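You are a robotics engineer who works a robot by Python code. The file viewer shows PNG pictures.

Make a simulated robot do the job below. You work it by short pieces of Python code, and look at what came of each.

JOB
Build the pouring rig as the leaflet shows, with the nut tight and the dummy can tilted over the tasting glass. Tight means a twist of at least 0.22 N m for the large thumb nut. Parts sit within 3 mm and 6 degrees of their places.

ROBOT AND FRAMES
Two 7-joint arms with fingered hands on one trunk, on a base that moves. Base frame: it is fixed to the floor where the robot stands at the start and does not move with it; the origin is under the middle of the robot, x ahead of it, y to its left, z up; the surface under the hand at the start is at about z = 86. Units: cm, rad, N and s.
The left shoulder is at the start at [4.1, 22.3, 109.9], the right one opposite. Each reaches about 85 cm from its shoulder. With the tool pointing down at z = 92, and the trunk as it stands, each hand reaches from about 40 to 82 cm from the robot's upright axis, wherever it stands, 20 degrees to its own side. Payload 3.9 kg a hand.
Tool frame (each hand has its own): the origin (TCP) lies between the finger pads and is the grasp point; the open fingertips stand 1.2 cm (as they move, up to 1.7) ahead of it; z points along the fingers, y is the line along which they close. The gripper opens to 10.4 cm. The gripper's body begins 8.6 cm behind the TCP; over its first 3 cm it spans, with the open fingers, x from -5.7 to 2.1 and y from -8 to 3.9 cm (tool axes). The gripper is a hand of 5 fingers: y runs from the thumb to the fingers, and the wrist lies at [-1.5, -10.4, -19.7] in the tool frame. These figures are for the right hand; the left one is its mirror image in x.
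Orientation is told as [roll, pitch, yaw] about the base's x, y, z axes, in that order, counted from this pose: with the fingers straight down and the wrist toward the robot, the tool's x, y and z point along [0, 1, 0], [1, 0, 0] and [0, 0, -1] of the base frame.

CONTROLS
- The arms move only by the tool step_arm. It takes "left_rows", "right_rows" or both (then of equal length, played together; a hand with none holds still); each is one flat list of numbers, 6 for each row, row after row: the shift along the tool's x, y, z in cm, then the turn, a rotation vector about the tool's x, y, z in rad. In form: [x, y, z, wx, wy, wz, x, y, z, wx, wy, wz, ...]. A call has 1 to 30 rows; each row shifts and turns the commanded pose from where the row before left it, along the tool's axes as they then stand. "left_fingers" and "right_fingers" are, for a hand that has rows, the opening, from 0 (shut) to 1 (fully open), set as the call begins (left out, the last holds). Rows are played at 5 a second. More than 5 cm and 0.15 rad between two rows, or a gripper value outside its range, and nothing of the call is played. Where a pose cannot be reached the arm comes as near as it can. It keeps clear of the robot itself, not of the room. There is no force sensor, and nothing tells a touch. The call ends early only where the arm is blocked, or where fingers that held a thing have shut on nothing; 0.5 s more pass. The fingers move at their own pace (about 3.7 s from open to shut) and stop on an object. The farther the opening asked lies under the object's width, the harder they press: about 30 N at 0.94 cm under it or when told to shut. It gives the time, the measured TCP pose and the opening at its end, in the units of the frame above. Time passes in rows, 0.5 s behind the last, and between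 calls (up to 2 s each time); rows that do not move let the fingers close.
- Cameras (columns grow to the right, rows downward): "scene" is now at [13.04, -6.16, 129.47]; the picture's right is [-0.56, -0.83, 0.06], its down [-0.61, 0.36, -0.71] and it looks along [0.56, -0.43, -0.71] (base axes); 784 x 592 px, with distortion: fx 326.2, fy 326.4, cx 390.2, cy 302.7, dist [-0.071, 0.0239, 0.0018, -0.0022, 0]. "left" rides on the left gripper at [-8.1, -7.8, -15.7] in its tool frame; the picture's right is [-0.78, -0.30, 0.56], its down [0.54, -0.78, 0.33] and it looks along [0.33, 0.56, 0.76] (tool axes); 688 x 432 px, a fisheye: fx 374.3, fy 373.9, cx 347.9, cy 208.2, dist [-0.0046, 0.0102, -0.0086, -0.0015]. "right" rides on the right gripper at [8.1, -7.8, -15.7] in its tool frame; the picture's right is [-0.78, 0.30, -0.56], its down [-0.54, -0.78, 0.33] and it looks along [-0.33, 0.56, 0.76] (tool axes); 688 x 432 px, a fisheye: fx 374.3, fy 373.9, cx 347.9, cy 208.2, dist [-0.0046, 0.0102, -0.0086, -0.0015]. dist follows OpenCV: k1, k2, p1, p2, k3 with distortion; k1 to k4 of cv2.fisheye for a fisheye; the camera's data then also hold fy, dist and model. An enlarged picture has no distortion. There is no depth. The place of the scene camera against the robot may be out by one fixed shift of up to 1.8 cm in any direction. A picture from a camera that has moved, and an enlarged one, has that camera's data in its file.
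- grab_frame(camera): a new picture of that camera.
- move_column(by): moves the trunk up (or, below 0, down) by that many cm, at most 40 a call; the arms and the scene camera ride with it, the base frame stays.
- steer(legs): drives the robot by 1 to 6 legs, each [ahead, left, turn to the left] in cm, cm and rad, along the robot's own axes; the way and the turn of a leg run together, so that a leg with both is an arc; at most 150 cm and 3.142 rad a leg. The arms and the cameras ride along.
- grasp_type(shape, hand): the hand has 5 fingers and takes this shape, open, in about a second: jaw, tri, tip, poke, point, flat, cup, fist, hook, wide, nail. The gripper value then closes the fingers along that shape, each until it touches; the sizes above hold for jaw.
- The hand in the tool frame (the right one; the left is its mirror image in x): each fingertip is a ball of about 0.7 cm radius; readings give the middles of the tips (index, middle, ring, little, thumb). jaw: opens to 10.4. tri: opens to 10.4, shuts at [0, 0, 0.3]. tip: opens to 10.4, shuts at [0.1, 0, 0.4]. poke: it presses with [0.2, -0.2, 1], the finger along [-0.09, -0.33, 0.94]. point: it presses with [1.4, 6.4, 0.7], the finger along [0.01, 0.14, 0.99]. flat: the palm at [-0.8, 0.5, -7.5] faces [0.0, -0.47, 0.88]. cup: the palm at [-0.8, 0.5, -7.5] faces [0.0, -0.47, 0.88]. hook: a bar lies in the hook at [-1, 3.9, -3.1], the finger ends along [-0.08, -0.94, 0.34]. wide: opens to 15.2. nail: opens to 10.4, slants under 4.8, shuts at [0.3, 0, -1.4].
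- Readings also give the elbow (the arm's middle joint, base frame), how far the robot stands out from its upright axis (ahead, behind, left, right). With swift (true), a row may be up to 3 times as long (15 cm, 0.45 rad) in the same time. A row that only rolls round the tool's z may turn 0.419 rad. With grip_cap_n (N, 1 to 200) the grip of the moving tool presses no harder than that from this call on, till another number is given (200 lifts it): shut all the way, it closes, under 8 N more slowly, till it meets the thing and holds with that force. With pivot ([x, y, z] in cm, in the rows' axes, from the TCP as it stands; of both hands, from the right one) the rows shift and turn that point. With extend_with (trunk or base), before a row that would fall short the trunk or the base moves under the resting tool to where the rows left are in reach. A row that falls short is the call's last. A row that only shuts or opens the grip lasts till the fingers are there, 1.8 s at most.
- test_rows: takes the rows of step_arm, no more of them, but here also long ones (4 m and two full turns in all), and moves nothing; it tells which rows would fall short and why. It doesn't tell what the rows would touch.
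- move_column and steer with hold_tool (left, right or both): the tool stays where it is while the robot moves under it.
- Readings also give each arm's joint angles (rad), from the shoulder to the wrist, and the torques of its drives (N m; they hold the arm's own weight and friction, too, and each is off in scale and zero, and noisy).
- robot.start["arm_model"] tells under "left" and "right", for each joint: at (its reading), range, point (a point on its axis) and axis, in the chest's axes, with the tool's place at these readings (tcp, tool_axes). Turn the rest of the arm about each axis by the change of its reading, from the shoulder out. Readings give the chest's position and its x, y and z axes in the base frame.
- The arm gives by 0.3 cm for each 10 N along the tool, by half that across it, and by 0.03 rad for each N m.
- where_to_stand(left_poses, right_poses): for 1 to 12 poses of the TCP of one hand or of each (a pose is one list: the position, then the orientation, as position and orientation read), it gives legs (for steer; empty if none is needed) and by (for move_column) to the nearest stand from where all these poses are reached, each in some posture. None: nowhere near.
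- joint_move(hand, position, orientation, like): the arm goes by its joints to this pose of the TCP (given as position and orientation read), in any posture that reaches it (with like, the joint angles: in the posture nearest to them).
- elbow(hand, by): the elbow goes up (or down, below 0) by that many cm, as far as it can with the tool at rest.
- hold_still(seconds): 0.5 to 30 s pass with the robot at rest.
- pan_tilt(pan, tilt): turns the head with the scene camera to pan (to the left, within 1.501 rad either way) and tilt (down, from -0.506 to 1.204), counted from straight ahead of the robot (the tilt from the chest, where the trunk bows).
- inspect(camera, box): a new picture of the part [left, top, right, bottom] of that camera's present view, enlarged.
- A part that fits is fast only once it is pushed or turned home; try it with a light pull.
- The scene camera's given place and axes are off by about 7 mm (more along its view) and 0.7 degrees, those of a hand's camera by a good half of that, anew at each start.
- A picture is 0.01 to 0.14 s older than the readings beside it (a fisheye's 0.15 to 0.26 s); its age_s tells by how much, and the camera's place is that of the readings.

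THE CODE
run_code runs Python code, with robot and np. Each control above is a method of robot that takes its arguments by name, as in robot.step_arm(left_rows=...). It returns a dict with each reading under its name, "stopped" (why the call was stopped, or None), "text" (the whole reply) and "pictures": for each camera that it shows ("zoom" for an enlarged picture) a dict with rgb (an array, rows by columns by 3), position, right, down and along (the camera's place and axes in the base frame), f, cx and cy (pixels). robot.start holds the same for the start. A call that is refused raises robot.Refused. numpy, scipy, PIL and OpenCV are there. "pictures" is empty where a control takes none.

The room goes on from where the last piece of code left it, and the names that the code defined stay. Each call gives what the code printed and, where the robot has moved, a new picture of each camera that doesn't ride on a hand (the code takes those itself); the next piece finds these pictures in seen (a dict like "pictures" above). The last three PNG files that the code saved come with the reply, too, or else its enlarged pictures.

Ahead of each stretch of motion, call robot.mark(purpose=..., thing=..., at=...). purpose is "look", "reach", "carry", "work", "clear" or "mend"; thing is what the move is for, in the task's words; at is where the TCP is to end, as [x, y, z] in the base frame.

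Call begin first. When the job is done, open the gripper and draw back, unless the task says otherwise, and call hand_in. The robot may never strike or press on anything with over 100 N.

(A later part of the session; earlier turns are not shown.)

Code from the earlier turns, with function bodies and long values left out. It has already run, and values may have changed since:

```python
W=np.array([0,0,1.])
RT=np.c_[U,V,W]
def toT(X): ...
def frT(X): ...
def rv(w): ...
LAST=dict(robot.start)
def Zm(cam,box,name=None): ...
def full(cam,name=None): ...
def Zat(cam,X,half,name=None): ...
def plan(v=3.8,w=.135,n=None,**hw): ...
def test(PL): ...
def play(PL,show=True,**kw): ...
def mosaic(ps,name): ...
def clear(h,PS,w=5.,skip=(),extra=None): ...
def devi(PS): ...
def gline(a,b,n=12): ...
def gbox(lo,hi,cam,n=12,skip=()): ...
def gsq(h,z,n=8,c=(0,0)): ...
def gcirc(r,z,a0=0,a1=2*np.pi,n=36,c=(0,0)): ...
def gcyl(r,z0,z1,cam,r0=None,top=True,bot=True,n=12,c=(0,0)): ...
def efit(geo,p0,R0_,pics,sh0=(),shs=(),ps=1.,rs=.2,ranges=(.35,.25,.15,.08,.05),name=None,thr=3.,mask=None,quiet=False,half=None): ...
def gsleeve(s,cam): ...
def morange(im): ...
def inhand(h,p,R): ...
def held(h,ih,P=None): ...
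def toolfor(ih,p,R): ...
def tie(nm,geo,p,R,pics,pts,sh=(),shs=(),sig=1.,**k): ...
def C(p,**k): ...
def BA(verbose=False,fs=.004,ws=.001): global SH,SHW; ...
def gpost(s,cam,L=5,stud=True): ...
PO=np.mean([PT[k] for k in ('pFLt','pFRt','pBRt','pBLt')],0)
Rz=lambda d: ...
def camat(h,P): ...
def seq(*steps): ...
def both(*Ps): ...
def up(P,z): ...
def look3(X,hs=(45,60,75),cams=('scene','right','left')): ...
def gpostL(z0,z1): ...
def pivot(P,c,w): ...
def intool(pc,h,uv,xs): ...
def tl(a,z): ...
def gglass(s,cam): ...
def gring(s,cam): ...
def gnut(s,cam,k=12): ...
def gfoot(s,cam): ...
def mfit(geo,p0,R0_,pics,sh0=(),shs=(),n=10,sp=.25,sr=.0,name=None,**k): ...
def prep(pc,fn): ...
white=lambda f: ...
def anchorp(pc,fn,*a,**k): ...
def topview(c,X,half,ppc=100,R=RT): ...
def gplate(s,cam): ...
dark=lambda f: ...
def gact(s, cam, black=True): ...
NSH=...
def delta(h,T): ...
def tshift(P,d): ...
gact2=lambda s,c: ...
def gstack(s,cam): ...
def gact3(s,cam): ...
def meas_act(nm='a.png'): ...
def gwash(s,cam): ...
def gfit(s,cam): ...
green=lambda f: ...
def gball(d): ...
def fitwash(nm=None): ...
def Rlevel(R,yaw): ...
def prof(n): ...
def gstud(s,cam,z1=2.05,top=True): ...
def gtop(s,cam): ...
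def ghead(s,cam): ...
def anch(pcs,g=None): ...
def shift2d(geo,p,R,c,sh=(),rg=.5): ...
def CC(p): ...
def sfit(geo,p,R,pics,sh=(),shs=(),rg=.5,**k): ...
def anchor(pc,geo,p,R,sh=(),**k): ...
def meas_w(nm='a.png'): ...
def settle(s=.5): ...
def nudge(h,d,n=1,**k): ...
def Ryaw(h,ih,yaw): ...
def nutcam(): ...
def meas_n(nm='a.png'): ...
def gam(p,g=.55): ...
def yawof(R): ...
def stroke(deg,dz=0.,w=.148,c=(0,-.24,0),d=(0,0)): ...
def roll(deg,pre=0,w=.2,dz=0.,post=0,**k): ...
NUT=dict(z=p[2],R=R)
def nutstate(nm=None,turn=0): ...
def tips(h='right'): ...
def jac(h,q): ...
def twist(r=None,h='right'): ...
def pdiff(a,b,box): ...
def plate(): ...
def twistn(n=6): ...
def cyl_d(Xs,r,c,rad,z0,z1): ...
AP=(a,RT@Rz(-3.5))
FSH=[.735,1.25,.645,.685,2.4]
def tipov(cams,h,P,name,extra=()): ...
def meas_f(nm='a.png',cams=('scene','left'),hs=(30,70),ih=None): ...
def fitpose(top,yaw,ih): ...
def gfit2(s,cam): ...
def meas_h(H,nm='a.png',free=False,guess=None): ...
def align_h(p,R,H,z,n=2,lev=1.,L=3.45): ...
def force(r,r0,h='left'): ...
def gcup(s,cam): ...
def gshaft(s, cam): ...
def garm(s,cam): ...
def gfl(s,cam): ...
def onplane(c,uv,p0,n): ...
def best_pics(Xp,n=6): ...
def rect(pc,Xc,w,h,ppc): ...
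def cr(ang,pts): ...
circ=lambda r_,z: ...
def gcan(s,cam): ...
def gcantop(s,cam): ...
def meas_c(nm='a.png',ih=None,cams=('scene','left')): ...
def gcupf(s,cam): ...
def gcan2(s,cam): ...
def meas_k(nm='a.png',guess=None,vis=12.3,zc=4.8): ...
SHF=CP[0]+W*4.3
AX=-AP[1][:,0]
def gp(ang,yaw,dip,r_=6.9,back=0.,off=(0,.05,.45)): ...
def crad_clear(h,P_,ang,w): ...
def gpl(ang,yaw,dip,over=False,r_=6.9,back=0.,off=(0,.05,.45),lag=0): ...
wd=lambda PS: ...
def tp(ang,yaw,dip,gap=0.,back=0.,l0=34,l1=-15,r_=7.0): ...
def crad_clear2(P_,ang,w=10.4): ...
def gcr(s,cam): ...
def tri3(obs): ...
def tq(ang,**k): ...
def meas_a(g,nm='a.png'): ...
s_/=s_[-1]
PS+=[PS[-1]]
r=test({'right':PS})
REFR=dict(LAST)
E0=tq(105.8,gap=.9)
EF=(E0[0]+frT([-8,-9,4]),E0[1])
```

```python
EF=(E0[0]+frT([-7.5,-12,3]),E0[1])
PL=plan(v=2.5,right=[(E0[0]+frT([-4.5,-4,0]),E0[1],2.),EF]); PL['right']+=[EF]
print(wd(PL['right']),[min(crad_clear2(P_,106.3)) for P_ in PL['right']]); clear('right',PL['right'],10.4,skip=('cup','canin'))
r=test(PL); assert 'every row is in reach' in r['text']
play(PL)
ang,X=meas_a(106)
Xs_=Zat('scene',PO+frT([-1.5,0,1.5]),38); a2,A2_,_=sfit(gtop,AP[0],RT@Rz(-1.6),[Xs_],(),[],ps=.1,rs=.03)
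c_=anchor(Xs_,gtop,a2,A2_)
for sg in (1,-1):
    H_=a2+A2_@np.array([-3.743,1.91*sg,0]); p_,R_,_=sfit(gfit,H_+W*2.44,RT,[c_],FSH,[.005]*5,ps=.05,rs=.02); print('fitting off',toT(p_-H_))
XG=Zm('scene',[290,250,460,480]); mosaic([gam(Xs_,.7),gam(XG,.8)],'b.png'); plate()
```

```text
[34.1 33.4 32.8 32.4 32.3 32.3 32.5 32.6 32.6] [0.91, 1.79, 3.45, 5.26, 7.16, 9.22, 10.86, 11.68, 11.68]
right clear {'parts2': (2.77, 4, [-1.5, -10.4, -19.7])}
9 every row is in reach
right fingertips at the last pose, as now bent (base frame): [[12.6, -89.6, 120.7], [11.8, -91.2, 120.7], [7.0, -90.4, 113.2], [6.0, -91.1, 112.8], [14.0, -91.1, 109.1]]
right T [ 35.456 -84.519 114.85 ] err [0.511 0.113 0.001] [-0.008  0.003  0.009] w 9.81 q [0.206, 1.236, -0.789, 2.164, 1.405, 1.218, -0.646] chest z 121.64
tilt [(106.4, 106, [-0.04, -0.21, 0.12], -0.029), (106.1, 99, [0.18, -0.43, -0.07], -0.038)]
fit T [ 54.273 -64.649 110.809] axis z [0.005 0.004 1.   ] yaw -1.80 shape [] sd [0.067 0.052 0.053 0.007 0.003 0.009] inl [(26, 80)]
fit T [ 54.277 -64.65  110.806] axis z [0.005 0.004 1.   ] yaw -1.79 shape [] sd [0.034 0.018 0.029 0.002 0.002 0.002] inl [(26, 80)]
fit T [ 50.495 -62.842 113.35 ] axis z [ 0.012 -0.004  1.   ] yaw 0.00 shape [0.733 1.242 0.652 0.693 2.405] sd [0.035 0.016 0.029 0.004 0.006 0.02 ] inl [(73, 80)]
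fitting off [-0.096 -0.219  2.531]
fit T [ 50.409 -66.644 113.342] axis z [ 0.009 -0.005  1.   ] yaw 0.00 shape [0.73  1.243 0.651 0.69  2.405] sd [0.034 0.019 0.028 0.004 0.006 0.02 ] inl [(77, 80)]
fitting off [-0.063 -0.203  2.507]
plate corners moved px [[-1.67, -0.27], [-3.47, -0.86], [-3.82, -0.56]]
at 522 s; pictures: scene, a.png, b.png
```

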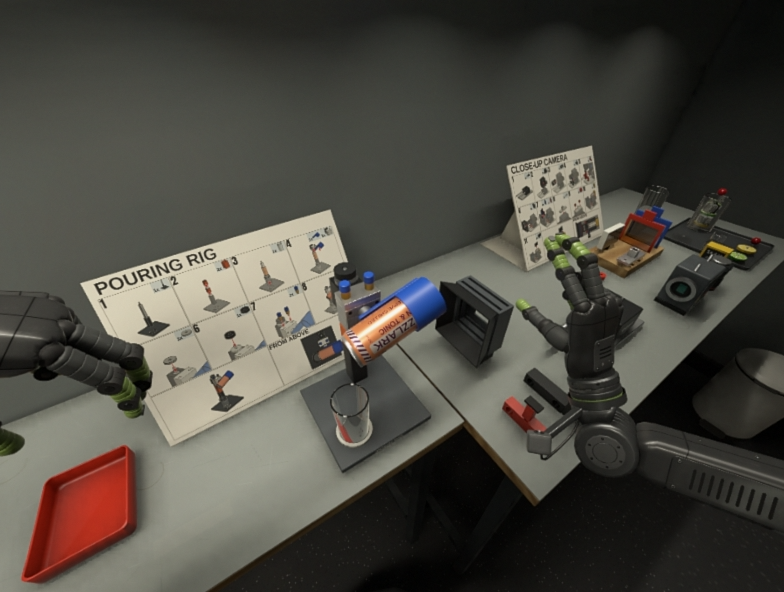

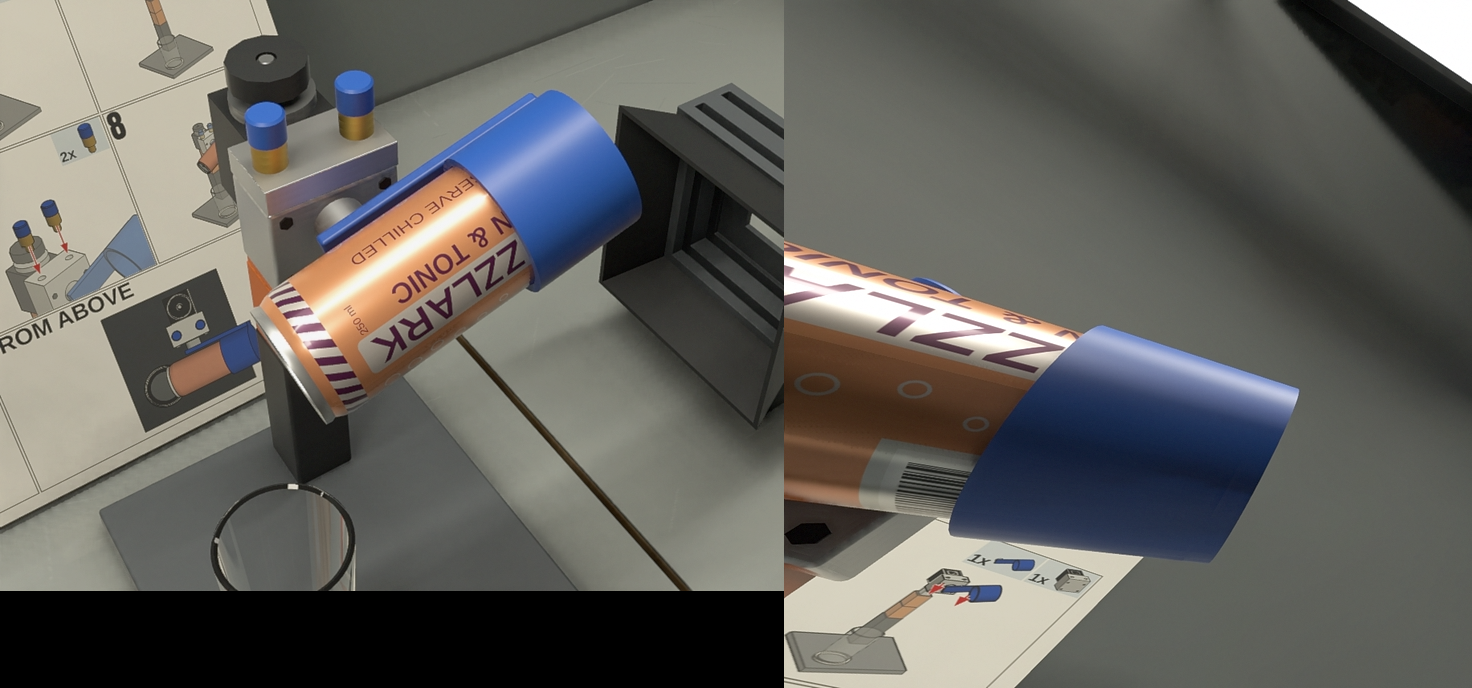

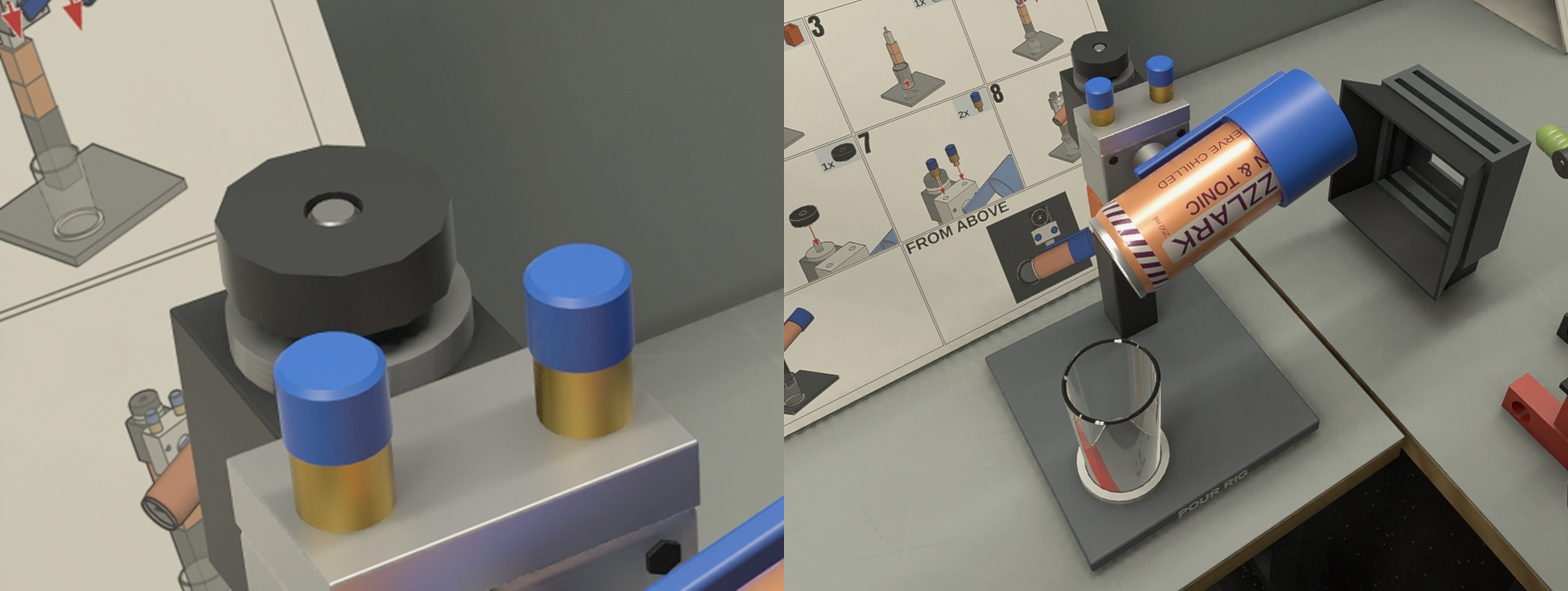

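```python
def gtop2(s,cam):
    Pq=[(-5.24,2.89,0),(-1.95,2.89,0),(-1.95,-2.89,0),(-5.24,-2.89,0)]
    return [gline(Pq[i-1],Pq[i],14) for i in range(4)]
a2,A2_,_=mfit(gtop2,frT([54.2,-64.87,110.88]),RT@Rz(-1.6),[Xs_],(),[],ps=.1,rs=.01,n=8,sp=.04,ranges=(.12,.08,.05,.03),name='a.png')
for sg in (1,-1):
    H_=a2+A2_@np.array([-3.743,1.91*sg,0]); p_,R_,_=sfit(gfit,H_+W*2.44,RT,[Xs_],FSH,[.005]*5,ps=.05,rs=.02); print('fitting off',toT(p_-H_))
pn,Rn_,_=sfit(gnut,np.r_[a2[:2],NUT['z']-.06],NUT['R'],[Xs_],NSH,[.001,.01,.01],ps=.05,rs=.05,thr=1.5); print('nut yaw before',np.degrees(np.arctan2(*toT(NUT['R'][:,0])[[1,0]])))
def gcr2(s,cam): return gcyl(3.05,-9.1,-4.3,cam,n=8,top=1)+gcyl(2.65,-4.0,3.5,cam,top=False,bot=False,n=14)+gcirc(2.465,s[0],n=30)
X=look3(SHF,(105,90),('scene','left'))
for pc in X:
    o=efit(gcr2,SHF+frT([.05,-.3,0]),Rz(1.9)@rv(AX*np.radians(106.2))@AP[1],[pc],[4.9],[.3],ps=.3,rs=.03,thr=1.5,ranges=(.35,.2,.12,.08)); z_=toT(o[1][:,2]); print('tilt',np.degrees(np.arccos(z_[2])),'mouth',toT(o[0]+4.9*o[1][:,2]))
full('left','b.png')
```

```text
fit T [ 54.236 -64.833 110.837] axis z [ 0.005 -0.007  1.   ] yaw -1.05 shape [] sd [0.055 0.037 0.045 0.004 0.003 0.004] inl [(38, 56)]
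fit T [ 50.518 -62.851 113.33 ] axis z [ 0.011 -0.004  1.   ] yaw 0.00 shape [0.733 1.242 0.652 0.693 2.405] sd [0.035 0.016 0.029 0.004 0.006 0.02 ] inl [(72, 80)]
fitting off [-0.011  0.003  2.462]
fit T [ 50.454 -66.668 113.304] axis z [ 0.01  -0.006  1.   ] yaw 0.00 shape [0.73  1.243 0.652 0.69  2.405] sd [0.034 0.019 0.028 0.004 0.006 0.02 ] inl [(76, 80)]
fitting off [-0.005  0.005  2.461]
fit T [ 54.277 -64.843 112.878] axis z [0.001 0.001 1.   ] yaw -23.99 shape [1.703 1.119 0.428] sd [0.033 0.015 0.025 0.003 0.003 0.01 ] inl [(81, 98)]
nut yaw before -25.635912841907505
fit T [ 44.302 -64.632 108.178] axis z [ 0.035  0.956 -0.29 ] yaw -2.08 shape [5.006] sd [0.051 0.046 0.056 0.003 0.029 0.009] inl [(105, 110)]
tilt 106.85949972127526 mouth [ 44.475 -59.946 106.757]
fit T [ 44.323 -64.66  108.208] axis z [ 0.02  0.96 -0.28] yaw -1.25 shape [4.861] sd [0.014 0.079 0.036 0.003 0.029 0.008] inl [(102, 110)]
tilt 106.25087805756498 mouth [ 44.423 -59.956 106.837]
at 525 s; pictures: a.png, b.png
```

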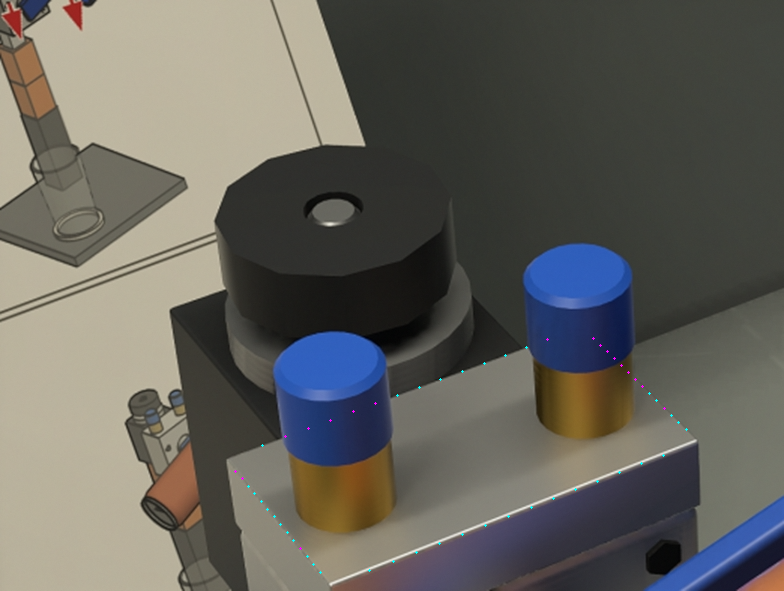

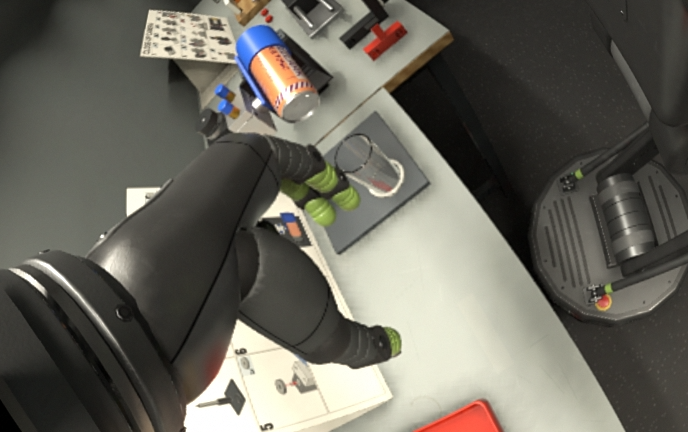

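Request:
hand_in()

```text
Handed in.
```

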